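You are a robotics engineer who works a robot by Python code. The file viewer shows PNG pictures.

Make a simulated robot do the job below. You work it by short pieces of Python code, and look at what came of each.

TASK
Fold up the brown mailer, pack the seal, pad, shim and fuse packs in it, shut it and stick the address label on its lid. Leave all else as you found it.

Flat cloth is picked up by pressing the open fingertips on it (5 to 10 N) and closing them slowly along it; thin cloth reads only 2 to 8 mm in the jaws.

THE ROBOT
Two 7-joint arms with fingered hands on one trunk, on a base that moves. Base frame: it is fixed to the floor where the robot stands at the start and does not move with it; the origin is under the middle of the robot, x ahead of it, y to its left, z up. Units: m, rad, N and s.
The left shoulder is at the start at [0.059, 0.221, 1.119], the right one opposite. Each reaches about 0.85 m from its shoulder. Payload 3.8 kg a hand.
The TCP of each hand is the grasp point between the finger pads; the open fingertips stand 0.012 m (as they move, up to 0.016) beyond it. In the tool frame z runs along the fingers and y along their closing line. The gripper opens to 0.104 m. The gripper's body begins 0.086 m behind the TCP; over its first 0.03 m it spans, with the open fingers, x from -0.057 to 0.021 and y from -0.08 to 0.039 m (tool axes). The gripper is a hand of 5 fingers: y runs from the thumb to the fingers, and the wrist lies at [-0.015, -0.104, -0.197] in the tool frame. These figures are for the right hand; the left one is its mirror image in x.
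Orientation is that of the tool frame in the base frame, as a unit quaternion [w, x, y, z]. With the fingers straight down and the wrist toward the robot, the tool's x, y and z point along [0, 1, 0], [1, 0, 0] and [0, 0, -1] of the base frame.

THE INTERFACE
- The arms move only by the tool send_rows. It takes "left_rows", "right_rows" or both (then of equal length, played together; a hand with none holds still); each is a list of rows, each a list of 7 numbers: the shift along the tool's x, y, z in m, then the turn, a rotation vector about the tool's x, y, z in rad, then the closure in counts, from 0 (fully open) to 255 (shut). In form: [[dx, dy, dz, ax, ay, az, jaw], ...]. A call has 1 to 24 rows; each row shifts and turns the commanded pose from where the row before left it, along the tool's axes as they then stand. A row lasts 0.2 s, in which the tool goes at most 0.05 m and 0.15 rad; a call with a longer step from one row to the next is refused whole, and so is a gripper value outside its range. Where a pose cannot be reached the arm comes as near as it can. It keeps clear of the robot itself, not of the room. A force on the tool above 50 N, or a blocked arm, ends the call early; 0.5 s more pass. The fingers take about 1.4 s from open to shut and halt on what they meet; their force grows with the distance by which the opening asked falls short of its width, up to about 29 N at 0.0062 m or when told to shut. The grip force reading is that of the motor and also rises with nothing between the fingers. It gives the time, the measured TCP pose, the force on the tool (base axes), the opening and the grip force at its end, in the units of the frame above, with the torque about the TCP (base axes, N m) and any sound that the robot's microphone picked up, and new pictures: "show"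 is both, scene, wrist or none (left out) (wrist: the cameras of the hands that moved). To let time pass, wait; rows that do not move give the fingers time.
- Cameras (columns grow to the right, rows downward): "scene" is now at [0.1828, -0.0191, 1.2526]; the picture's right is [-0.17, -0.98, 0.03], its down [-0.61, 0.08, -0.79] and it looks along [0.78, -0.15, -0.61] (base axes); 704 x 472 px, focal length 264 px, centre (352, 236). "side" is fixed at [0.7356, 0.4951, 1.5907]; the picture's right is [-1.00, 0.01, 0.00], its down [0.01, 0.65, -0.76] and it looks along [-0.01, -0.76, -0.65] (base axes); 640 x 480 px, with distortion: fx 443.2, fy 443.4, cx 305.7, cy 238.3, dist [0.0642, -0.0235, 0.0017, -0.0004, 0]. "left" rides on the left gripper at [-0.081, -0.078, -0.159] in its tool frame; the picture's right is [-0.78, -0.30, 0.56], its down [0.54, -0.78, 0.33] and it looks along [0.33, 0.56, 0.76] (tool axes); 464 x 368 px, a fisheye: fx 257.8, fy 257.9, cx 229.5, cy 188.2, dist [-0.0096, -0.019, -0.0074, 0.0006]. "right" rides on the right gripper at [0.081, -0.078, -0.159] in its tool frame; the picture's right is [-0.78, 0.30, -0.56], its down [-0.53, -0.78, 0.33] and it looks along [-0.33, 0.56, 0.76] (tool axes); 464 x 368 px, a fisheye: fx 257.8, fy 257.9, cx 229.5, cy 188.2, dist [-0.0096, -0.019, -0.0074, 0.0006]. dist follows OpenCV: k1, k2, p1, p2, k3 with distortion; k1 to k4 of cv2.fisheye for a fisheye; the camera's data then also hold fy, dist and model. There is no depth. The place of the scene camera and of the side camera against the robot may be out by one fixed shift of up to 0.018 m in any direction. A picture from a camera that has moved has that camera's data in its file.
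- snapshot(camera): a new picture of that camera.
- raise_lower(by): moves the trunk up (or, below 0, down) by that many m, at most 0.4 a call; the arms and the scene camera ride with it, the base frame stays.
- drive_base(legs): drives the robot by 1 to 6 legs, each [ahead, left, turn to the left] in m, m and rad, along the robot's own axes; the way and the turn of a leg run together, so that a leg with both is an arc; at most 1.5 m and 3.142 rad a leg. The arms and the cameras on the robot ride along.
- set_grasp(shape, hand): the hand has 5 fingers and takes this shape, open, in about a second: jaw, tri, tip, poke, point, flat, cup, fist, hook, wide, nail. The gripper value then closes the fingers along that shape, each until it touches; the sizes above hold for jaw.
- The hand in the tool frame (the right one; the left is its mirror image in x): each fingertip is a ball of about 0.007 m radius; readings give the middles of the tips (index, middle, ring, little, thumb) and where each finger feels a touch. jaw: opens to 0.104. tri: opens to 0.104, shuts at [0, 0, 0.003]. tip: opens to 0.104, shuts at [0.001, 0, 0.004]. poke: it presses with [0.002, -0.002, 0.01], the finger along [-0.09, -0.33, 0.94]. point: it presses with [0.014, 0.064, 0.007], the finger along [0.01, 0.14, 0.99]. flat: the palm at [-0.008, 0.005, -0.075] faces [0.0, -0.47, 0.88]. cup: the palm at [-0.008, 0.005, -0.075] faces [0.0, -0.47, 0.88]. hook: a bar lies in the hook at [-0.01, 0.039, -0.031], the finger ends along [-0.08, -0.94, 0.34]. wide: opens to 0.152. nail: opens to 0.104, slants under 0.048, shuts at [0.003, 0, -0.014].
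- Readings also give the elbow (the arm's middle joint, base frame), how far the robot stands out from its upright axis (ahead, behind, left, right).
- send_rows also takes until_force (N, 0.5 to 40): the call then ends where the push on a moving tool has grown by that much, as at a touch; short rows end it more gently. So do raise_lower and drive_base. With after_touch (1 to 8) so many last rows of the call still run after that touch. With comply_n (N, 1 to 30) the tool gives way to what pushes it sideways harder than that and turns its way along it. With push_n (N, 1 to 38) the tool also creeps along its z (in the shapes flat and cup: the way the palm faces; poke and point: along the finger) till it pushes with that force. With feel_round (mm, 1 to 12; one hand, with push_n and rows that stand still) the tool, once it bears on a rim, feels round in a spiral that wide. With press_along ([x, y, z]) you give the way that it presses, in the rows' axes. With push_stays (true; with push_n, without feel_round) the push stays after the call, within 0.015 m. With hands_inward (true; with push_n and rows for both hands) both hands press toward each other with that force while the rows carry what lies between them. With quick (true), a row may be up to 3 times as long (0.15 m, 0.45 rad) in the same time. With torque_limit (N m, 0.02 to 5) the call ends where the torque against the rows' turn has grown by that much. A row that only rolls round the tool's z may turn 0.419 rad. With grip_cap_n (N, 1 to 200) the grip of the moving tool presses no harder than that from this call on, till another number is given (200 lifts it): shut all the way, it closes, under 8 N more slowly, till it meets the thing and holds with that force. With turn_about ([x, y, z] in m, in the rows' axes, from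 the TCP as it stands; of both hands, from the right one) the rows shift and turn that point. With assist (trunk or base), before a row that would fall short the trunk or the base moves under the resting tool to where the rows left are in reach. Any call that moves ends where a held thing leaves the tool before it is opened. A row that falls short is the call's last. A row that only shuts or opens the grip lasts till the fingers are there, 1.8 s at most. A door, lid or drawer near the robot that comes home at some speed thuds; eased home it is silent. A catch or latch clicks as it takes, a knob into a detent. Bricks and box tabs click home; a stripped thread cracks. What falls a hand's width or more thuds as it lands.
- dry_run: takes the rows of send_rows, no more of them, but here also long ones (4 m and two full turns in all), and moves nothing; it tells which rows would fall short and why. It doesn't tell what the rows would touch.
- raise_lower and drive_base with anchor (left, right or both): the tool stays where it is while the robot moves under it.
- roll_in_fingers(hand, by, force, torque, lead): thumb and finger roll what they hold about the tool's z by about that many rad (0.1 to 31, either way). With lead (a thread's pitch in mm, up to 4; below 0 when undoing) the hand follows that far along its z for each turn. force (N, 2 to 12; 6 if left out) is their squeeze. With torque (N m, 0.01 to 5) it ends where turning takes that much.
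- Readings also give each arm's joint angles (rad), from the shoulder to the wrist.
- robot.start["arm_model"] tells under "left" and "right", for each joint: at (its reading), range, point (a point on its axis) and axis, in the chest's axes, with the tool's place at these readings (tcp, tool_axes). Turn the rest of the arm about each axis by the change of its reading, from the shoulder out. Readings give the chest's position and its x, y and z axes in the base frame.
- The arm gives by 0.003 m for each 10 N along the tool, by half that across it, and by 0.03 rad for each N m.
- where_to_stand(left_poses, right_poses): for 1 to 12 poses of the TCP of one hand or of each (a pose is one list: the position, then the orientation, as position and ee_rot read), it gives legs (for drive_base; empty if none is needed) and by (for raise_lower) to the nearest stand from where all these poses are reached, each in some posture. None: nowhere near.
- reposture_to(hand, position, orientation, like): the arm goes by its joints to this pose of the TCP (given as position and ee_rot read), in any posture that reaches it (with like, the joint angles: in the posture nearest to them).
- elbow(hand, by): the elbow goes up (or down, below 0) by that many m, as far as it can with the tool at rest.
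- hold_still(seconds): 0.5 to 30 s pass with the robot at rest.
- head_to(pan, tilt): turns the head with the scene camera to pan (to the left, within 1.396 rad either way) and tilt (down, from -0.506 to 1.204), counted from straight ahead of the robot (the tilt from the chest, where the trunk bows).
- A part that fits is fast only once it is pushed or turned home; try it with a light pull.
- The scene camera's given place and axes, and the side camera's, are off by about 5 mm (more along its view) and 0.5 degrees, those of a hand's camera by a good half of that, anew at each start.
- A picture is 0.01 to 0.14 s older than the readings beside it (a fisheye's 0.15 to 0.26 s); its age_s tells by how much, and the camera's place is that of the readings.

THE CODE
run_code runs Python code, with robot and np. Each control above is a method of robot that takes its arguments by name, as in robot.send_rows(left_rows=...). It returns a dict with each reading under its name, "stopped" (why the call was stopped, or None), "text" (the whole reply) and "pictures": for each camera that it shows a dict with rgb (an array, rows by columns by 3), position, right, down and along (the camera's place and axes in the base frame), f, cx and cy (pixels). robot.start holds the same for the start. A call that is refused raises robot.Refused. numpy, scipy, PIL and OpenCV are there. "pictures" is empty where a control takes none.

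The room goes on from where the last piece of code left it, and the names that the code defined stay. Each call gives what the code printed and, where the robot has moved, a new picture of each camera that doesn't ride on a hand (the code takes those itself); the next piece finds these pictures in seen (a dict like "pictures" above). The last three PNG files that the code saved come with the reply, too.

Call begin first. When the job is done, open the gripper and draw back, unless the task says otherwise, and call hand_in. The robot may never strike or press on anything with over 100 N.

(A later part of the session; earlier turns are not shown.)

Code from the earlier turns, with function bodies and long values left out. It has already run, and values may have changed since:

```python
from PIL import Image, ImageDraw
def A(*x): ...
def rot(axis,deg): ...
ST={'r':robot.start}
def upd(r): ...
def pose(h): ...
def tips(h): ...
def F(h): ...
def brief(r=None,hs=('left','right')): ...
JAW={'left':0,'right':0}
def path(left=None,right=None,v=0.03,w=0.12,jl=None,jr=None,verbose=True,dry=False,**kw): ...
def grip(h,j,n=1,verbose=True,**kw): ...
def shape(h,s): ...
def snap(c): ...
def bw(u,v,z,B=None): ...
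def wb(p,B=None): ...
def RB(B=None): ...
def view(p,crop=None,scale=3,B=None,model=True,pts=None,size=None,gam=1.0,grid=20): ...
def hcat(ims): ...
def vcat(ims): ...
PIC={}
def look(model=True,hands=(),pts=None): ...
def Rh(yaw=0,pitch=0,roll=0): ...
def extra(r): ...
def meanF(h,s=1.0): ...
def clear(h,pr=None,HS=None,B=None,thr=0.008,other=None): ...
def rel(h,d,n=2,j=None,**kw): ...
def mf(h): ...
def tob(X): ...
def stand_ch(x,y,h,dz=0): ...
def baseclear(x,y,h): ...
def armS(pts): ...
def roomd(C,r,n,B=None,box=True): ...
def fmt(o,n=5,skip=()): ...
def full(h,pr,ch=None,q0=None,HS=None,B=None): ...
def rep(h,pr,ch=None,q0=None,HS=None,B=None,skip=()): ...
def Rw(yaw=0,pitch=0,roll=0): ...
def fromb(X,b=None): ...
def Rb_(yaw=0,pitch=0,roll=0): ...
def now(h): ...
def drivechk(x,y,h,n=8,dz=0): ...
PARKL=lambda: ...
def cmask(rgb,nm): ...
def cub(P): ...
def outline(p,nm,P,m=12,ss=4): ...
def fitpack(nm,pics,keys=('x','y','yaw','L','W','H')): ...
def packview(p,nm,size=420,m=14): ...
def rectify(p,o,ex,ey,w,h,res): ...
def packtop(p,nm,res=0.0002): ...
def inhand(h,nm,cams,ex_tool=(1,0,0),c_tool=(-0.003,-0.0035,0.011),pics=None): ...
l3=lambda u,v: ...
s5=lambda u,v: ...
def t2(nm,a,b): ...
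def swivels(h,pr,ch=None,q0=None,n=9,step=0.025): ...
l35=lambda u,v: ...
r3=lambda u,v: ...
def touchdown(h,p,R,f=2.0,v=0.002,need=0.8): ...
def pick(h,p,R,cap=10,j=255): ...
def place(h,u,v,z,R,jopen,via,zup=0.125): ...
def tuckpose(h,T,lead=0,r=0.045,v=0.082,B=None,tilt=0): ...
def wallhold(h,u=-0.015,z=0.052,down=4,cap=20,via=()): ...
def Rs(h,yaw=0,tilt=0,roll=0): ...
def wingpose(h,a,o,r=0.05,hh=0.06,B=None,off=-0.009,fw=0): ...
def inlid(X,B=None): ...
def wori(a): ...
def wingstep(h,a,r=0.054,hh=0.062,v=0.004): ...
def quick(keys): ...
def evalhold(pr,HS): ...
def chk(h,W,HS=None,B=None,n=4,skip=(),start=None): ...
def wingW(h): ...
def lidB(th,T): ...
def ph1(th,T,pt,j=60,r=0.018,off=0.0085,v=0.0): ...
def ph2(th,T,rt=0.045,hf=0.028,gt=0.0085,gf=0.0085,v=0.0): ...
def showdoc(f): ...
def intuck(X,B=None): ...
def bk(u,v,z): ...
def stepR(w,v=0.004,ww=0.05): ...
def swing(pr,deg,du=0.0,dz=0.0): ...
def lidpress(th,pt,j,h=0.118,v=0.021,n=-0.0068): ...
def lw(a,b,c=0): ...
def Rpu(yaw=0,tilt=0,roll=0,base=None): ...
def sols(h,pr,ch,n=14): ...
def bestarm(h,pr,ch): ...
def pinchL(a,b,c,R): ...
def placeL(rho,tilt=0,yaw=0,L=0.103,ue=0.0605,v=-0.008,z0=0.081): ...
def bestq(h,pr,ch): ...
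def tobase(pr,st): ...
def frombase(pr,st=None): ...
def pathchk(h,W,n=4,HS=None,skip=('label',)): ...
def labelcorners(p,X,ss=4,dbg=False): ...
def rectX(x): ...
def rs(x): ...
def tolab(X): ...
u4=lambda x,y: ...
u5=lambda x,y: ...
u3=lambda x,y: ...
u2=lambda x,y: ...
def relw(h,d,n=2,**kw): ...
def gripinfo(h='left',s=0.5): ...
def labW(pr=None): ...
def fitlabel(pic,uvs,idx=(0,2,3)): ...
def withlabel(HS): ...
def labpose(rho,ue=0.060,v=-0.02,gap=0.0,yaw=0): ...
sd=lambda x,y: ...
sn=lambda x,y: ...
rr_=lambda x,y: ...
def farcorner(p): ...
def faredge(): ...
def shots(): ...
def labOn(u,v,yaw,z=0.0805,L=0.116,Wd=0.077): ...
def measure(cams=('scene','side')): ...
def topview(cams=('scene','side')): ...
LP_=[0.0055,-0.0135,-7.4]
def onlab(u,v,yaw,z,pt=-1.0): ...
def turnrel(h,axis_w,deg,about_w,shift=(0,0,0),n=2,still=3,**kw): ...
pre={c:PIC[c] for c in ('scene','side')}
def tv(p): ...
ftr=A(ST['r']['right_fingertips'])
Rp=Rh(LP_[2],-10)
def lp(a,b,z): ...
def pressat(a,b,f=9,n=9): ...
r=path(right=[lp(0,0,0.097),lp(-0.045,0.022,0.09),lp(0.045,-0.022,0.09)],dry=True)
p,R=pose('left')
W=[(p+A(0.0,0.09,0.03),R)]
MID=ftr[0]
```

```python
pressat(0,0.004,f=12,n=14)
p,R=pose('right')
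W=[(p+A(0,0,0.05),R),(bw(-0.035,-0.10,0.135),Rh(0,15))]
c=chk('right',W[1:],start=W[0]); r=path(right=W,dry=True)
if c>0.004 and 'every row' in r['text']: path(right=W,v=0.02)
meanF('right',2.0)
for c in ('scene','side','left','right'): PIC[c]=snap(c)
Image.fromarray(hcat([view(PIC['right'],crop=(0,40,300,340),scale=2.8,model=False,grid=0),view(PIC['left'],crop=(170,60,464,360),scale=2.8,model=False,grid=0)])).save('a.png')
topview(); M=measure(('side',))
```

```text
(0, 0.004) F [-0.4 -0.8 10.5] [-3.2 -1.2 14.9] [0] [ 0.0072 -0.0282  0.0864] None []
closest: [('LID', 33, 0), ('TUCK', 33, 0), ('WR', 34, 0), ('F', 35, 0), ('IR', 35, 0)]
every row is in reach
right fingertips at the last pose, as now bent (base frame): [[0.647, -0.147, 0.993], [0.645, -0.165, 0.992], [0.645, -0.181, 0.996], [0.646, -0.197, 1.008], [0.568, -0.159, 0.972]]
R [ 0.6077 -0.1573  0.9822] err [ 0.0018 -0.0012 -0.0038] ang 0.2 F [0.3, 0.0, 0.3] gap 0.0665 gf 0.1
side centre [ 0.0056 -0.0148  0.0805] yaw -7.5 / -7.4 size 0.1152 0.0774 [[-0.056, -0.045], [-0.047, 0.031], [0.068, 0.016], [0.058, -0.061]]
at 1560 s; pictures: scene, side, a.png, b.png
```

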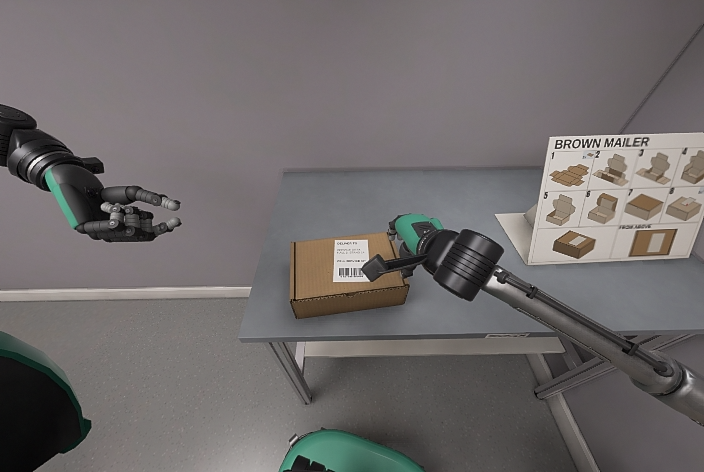

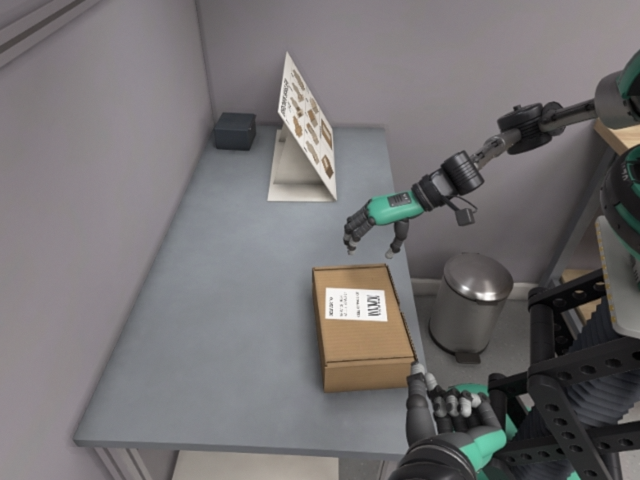

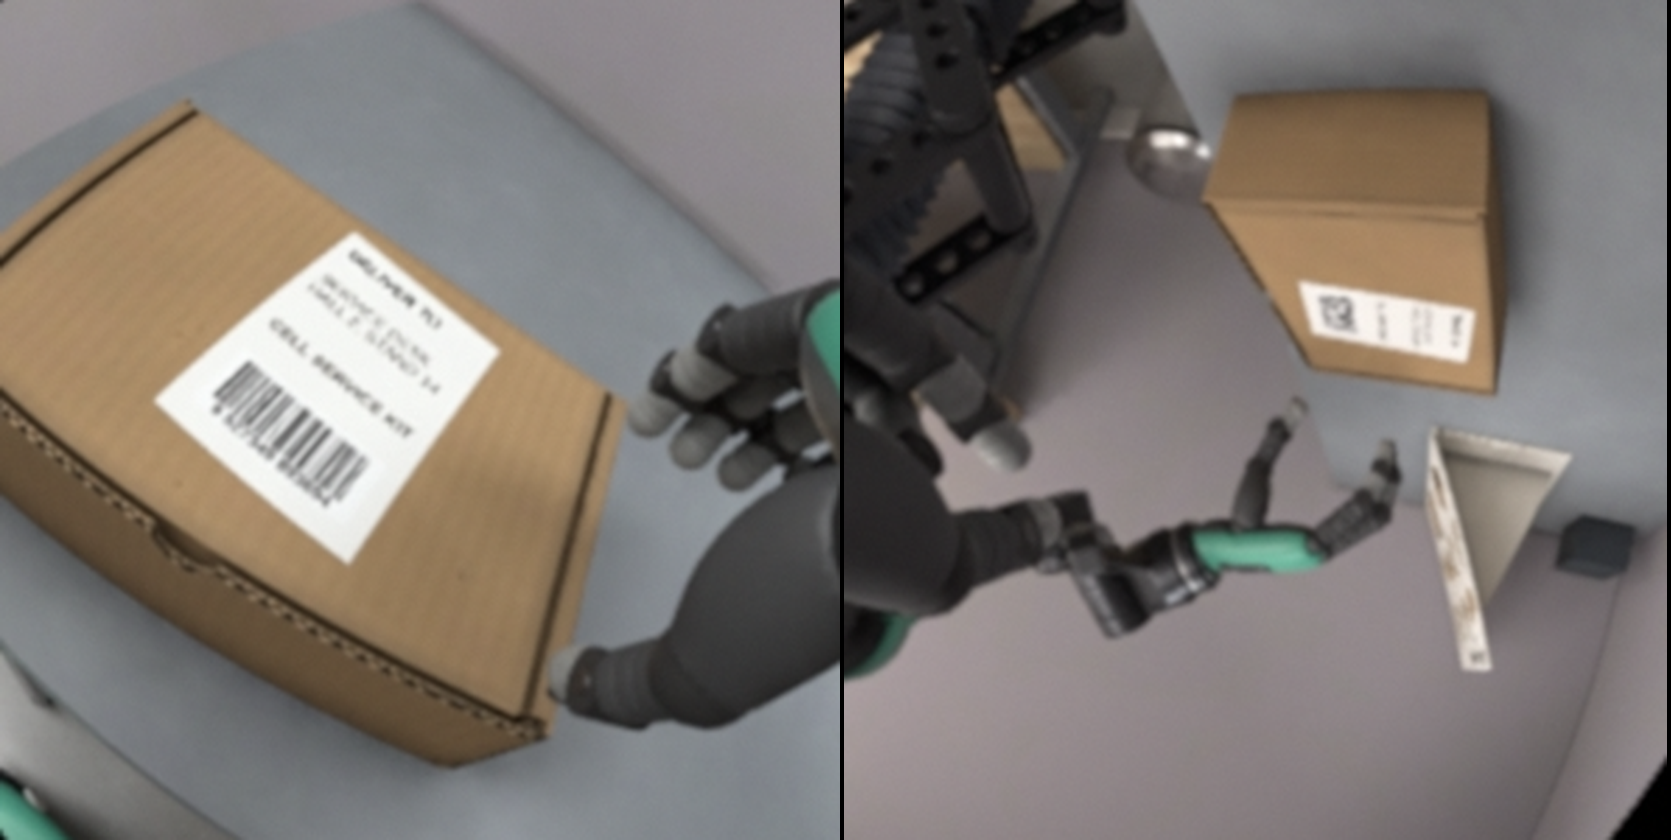

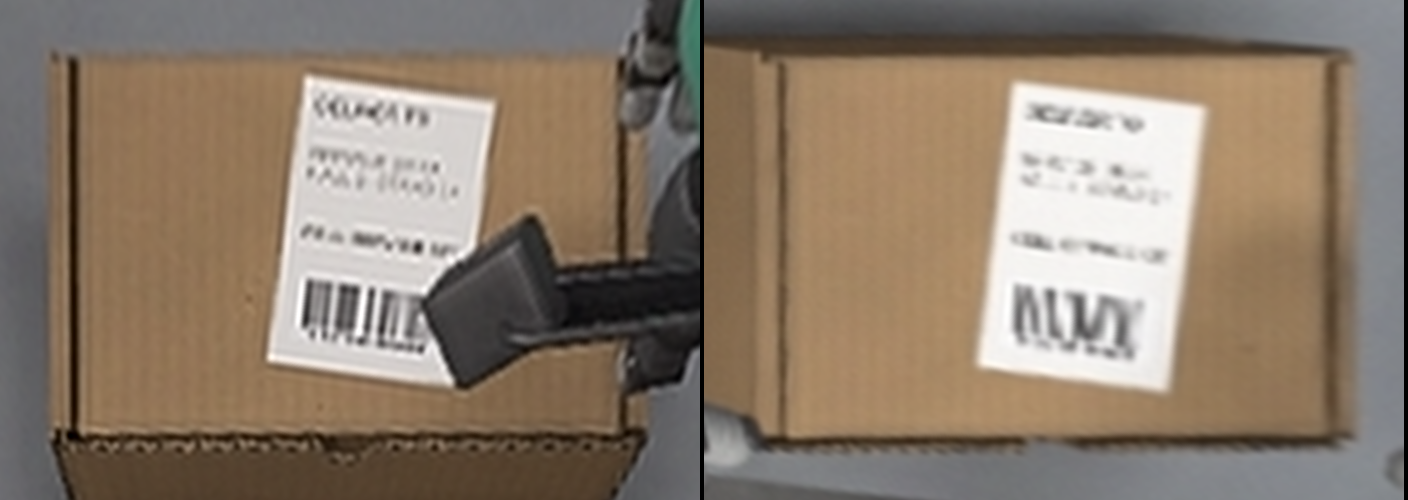

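```python
before=PIC['side']
p,R=pose('right'); W=[(p+A(0,-0.03,0.06),R,0),(p+A(-0.02,-0.13,0.08),R,0)]
if 'every row' in path(right=W,dry=True)['text']: path(right=W,v=0.02)
r=shape('left','jaw'); grip('left',0,n=2,verbose=False,grip_cap_n=200)
r=upd(robot.hold_still(seconds=15)); extra(r); brief(); now('left'); now('right')
for c in ('scene','side'): PIC[c]=snap(c)
s0=robot.start['pictures']['side']
Image.fromarray(hcat([view(x,crop=(195,35,430,225),scale=3.2,model=False,grid=20) for x in (s0,PIC['side'])])).save('a.png')
Image.fromarray(hcat([view(before,crop=(300,250,430,400),scale=4.5,model=False),view(PIC['side'],crop=(300,250,430,400),scale=4.5,model=False)])).save('b.png')
Image.fromarray(view(PIC['scene'],crop=(275,220,425,330),scale=7,model=False)).save('c.png')
M=measure()
```

```text
every row is in reach
right fingertips at the last pose, as now bent (base frame): [[0.625, -0.277, 1.072], [0.626, -0.295, 1.072], [0.626, -0.311, 1.076], [0.627, -0.327, 1.088], [0.548, -0.289, 1.053]]
R [ 0.5849 -0.2865  1.0664] err [-0.0024  0.0013  0.003 ] ang 0.2 F [-0.7, -0.2, -0.3] gap 0.0979 gf 0.0
  >> left_mean force: [0.01, -0.07, -0.03]
  >> right_mean force: [0.01, 0.02, -0.04]
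L [0.6023, 0.2092, 1.1209] F [0.1, 0.1, -0.3] gap 0.1031 gf 0.1 jaw q [0.335, 1.915, -0.796, 1.674, -0.264, 1.552, -1.21]
R [0.5851, -0.2861, 1.0665] F [0.2, -0.3, -0.6] gap 0.0979 gf 0.0 jaw q [0.908, 0.932, -0.997, 2.176, 0.663, -1.065, 0.747]
  >> left_mean force: [0.01, -0.07, -0.03]
  >> right_mean force: [0.01, 0.02, -0.04]
left elb [0.3692, 0.4361, 1.3651] q [ 0.34  1.92 -0.8   1.67 -0.26  1.55 -1.21] 
    hand:  
    arm: 
right elb [0.1722, -0.5047, 1.1752] q [ 0.91  0.93 -1.    2.18  0.66 -1.06  0.75] 
    hand:  
    arm: 
scene centre [ 0.0075 -0.0122  0.0805] yaw -7.4 / -8.0 size 0.1154 0.0768 [[-0.055, -0.043], [-0.044, 0.033], [0.07, 0.018], [0.059, -0.058]]
side centre [ 0.0056 -0.0147  0.0805] yaw -7.5 / -7.4 size 0.1152 0.0774 [[-0.056, -0.045], [-0.047, 0.031], [0.068, 0.016], [0.058, -0.061]]
at 1579 s; pictures: scene, side, a.png, b.png, c.png
```

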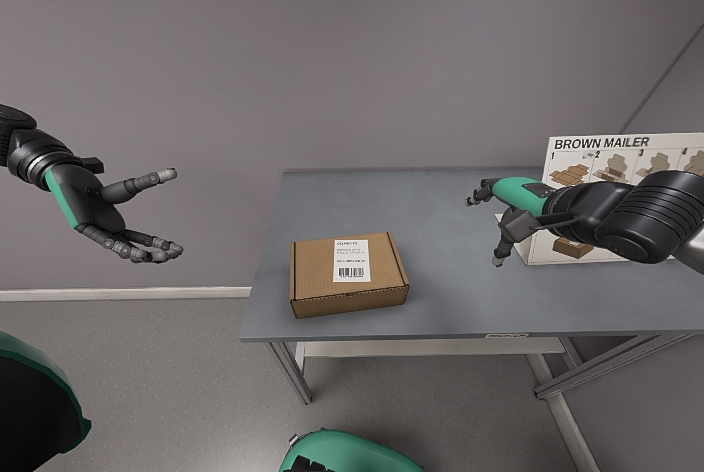

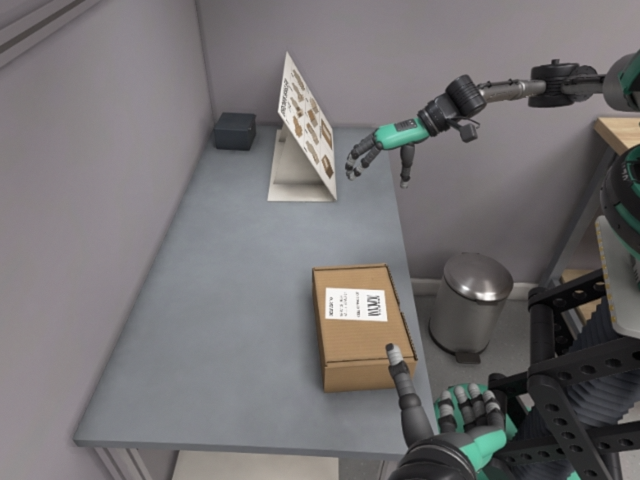

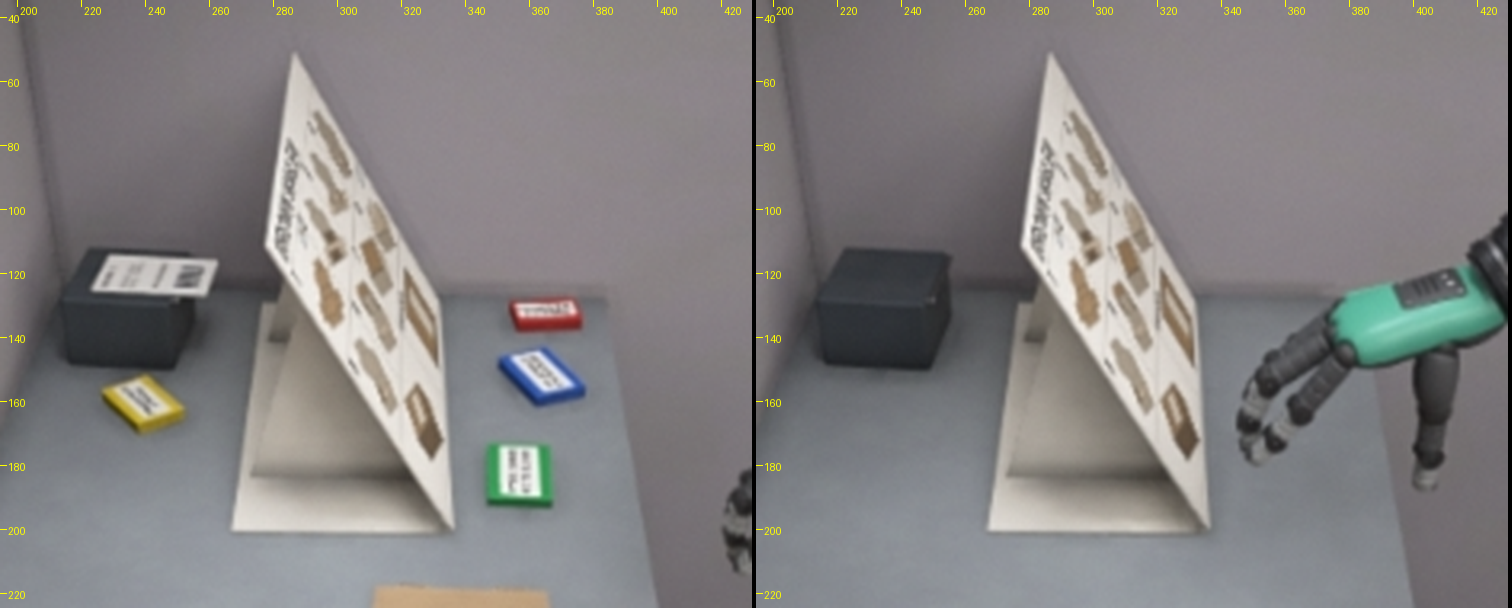

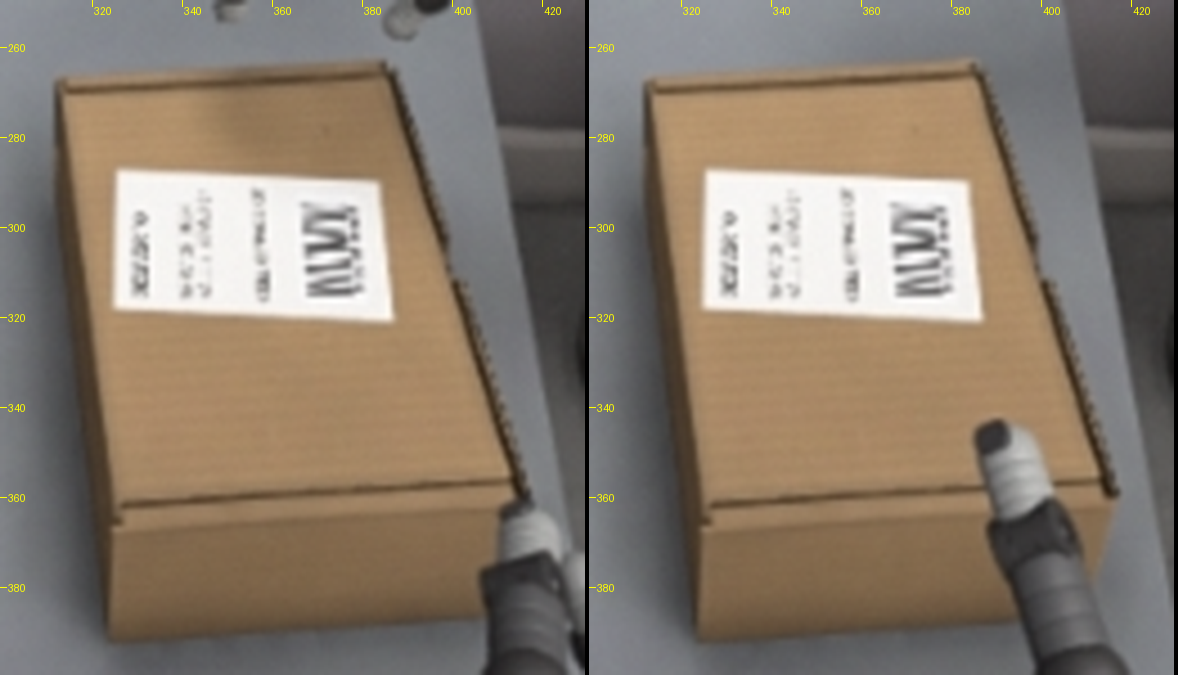

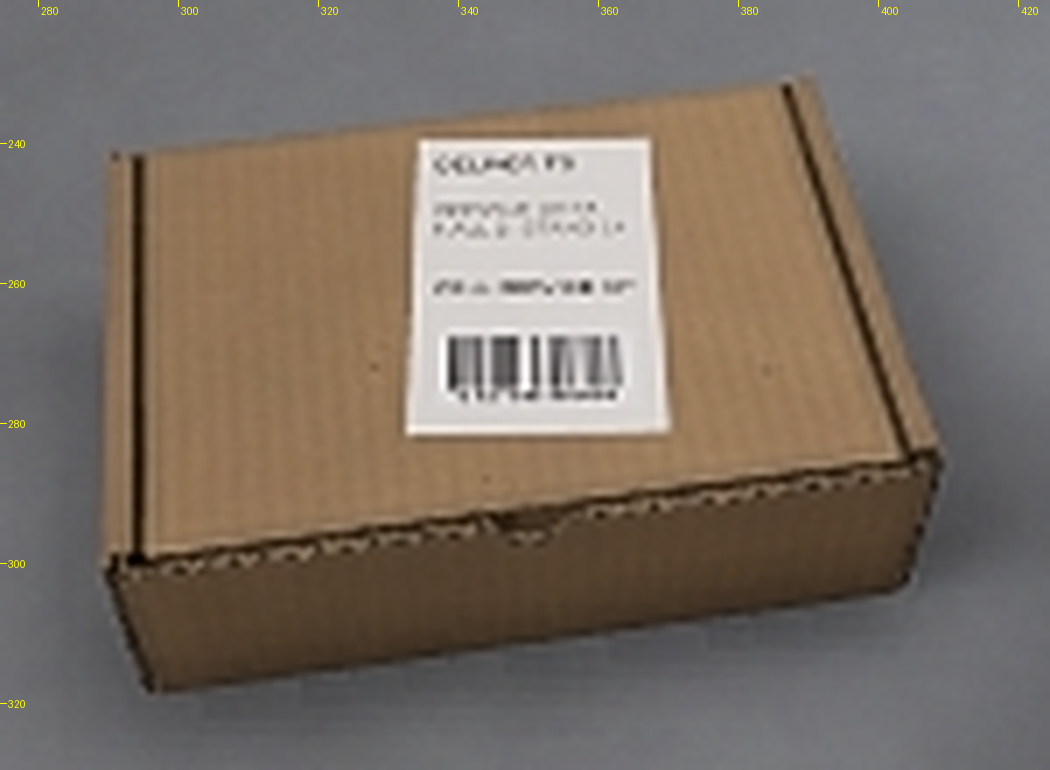

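Request:
hand_in()

```text
Handed in.
```

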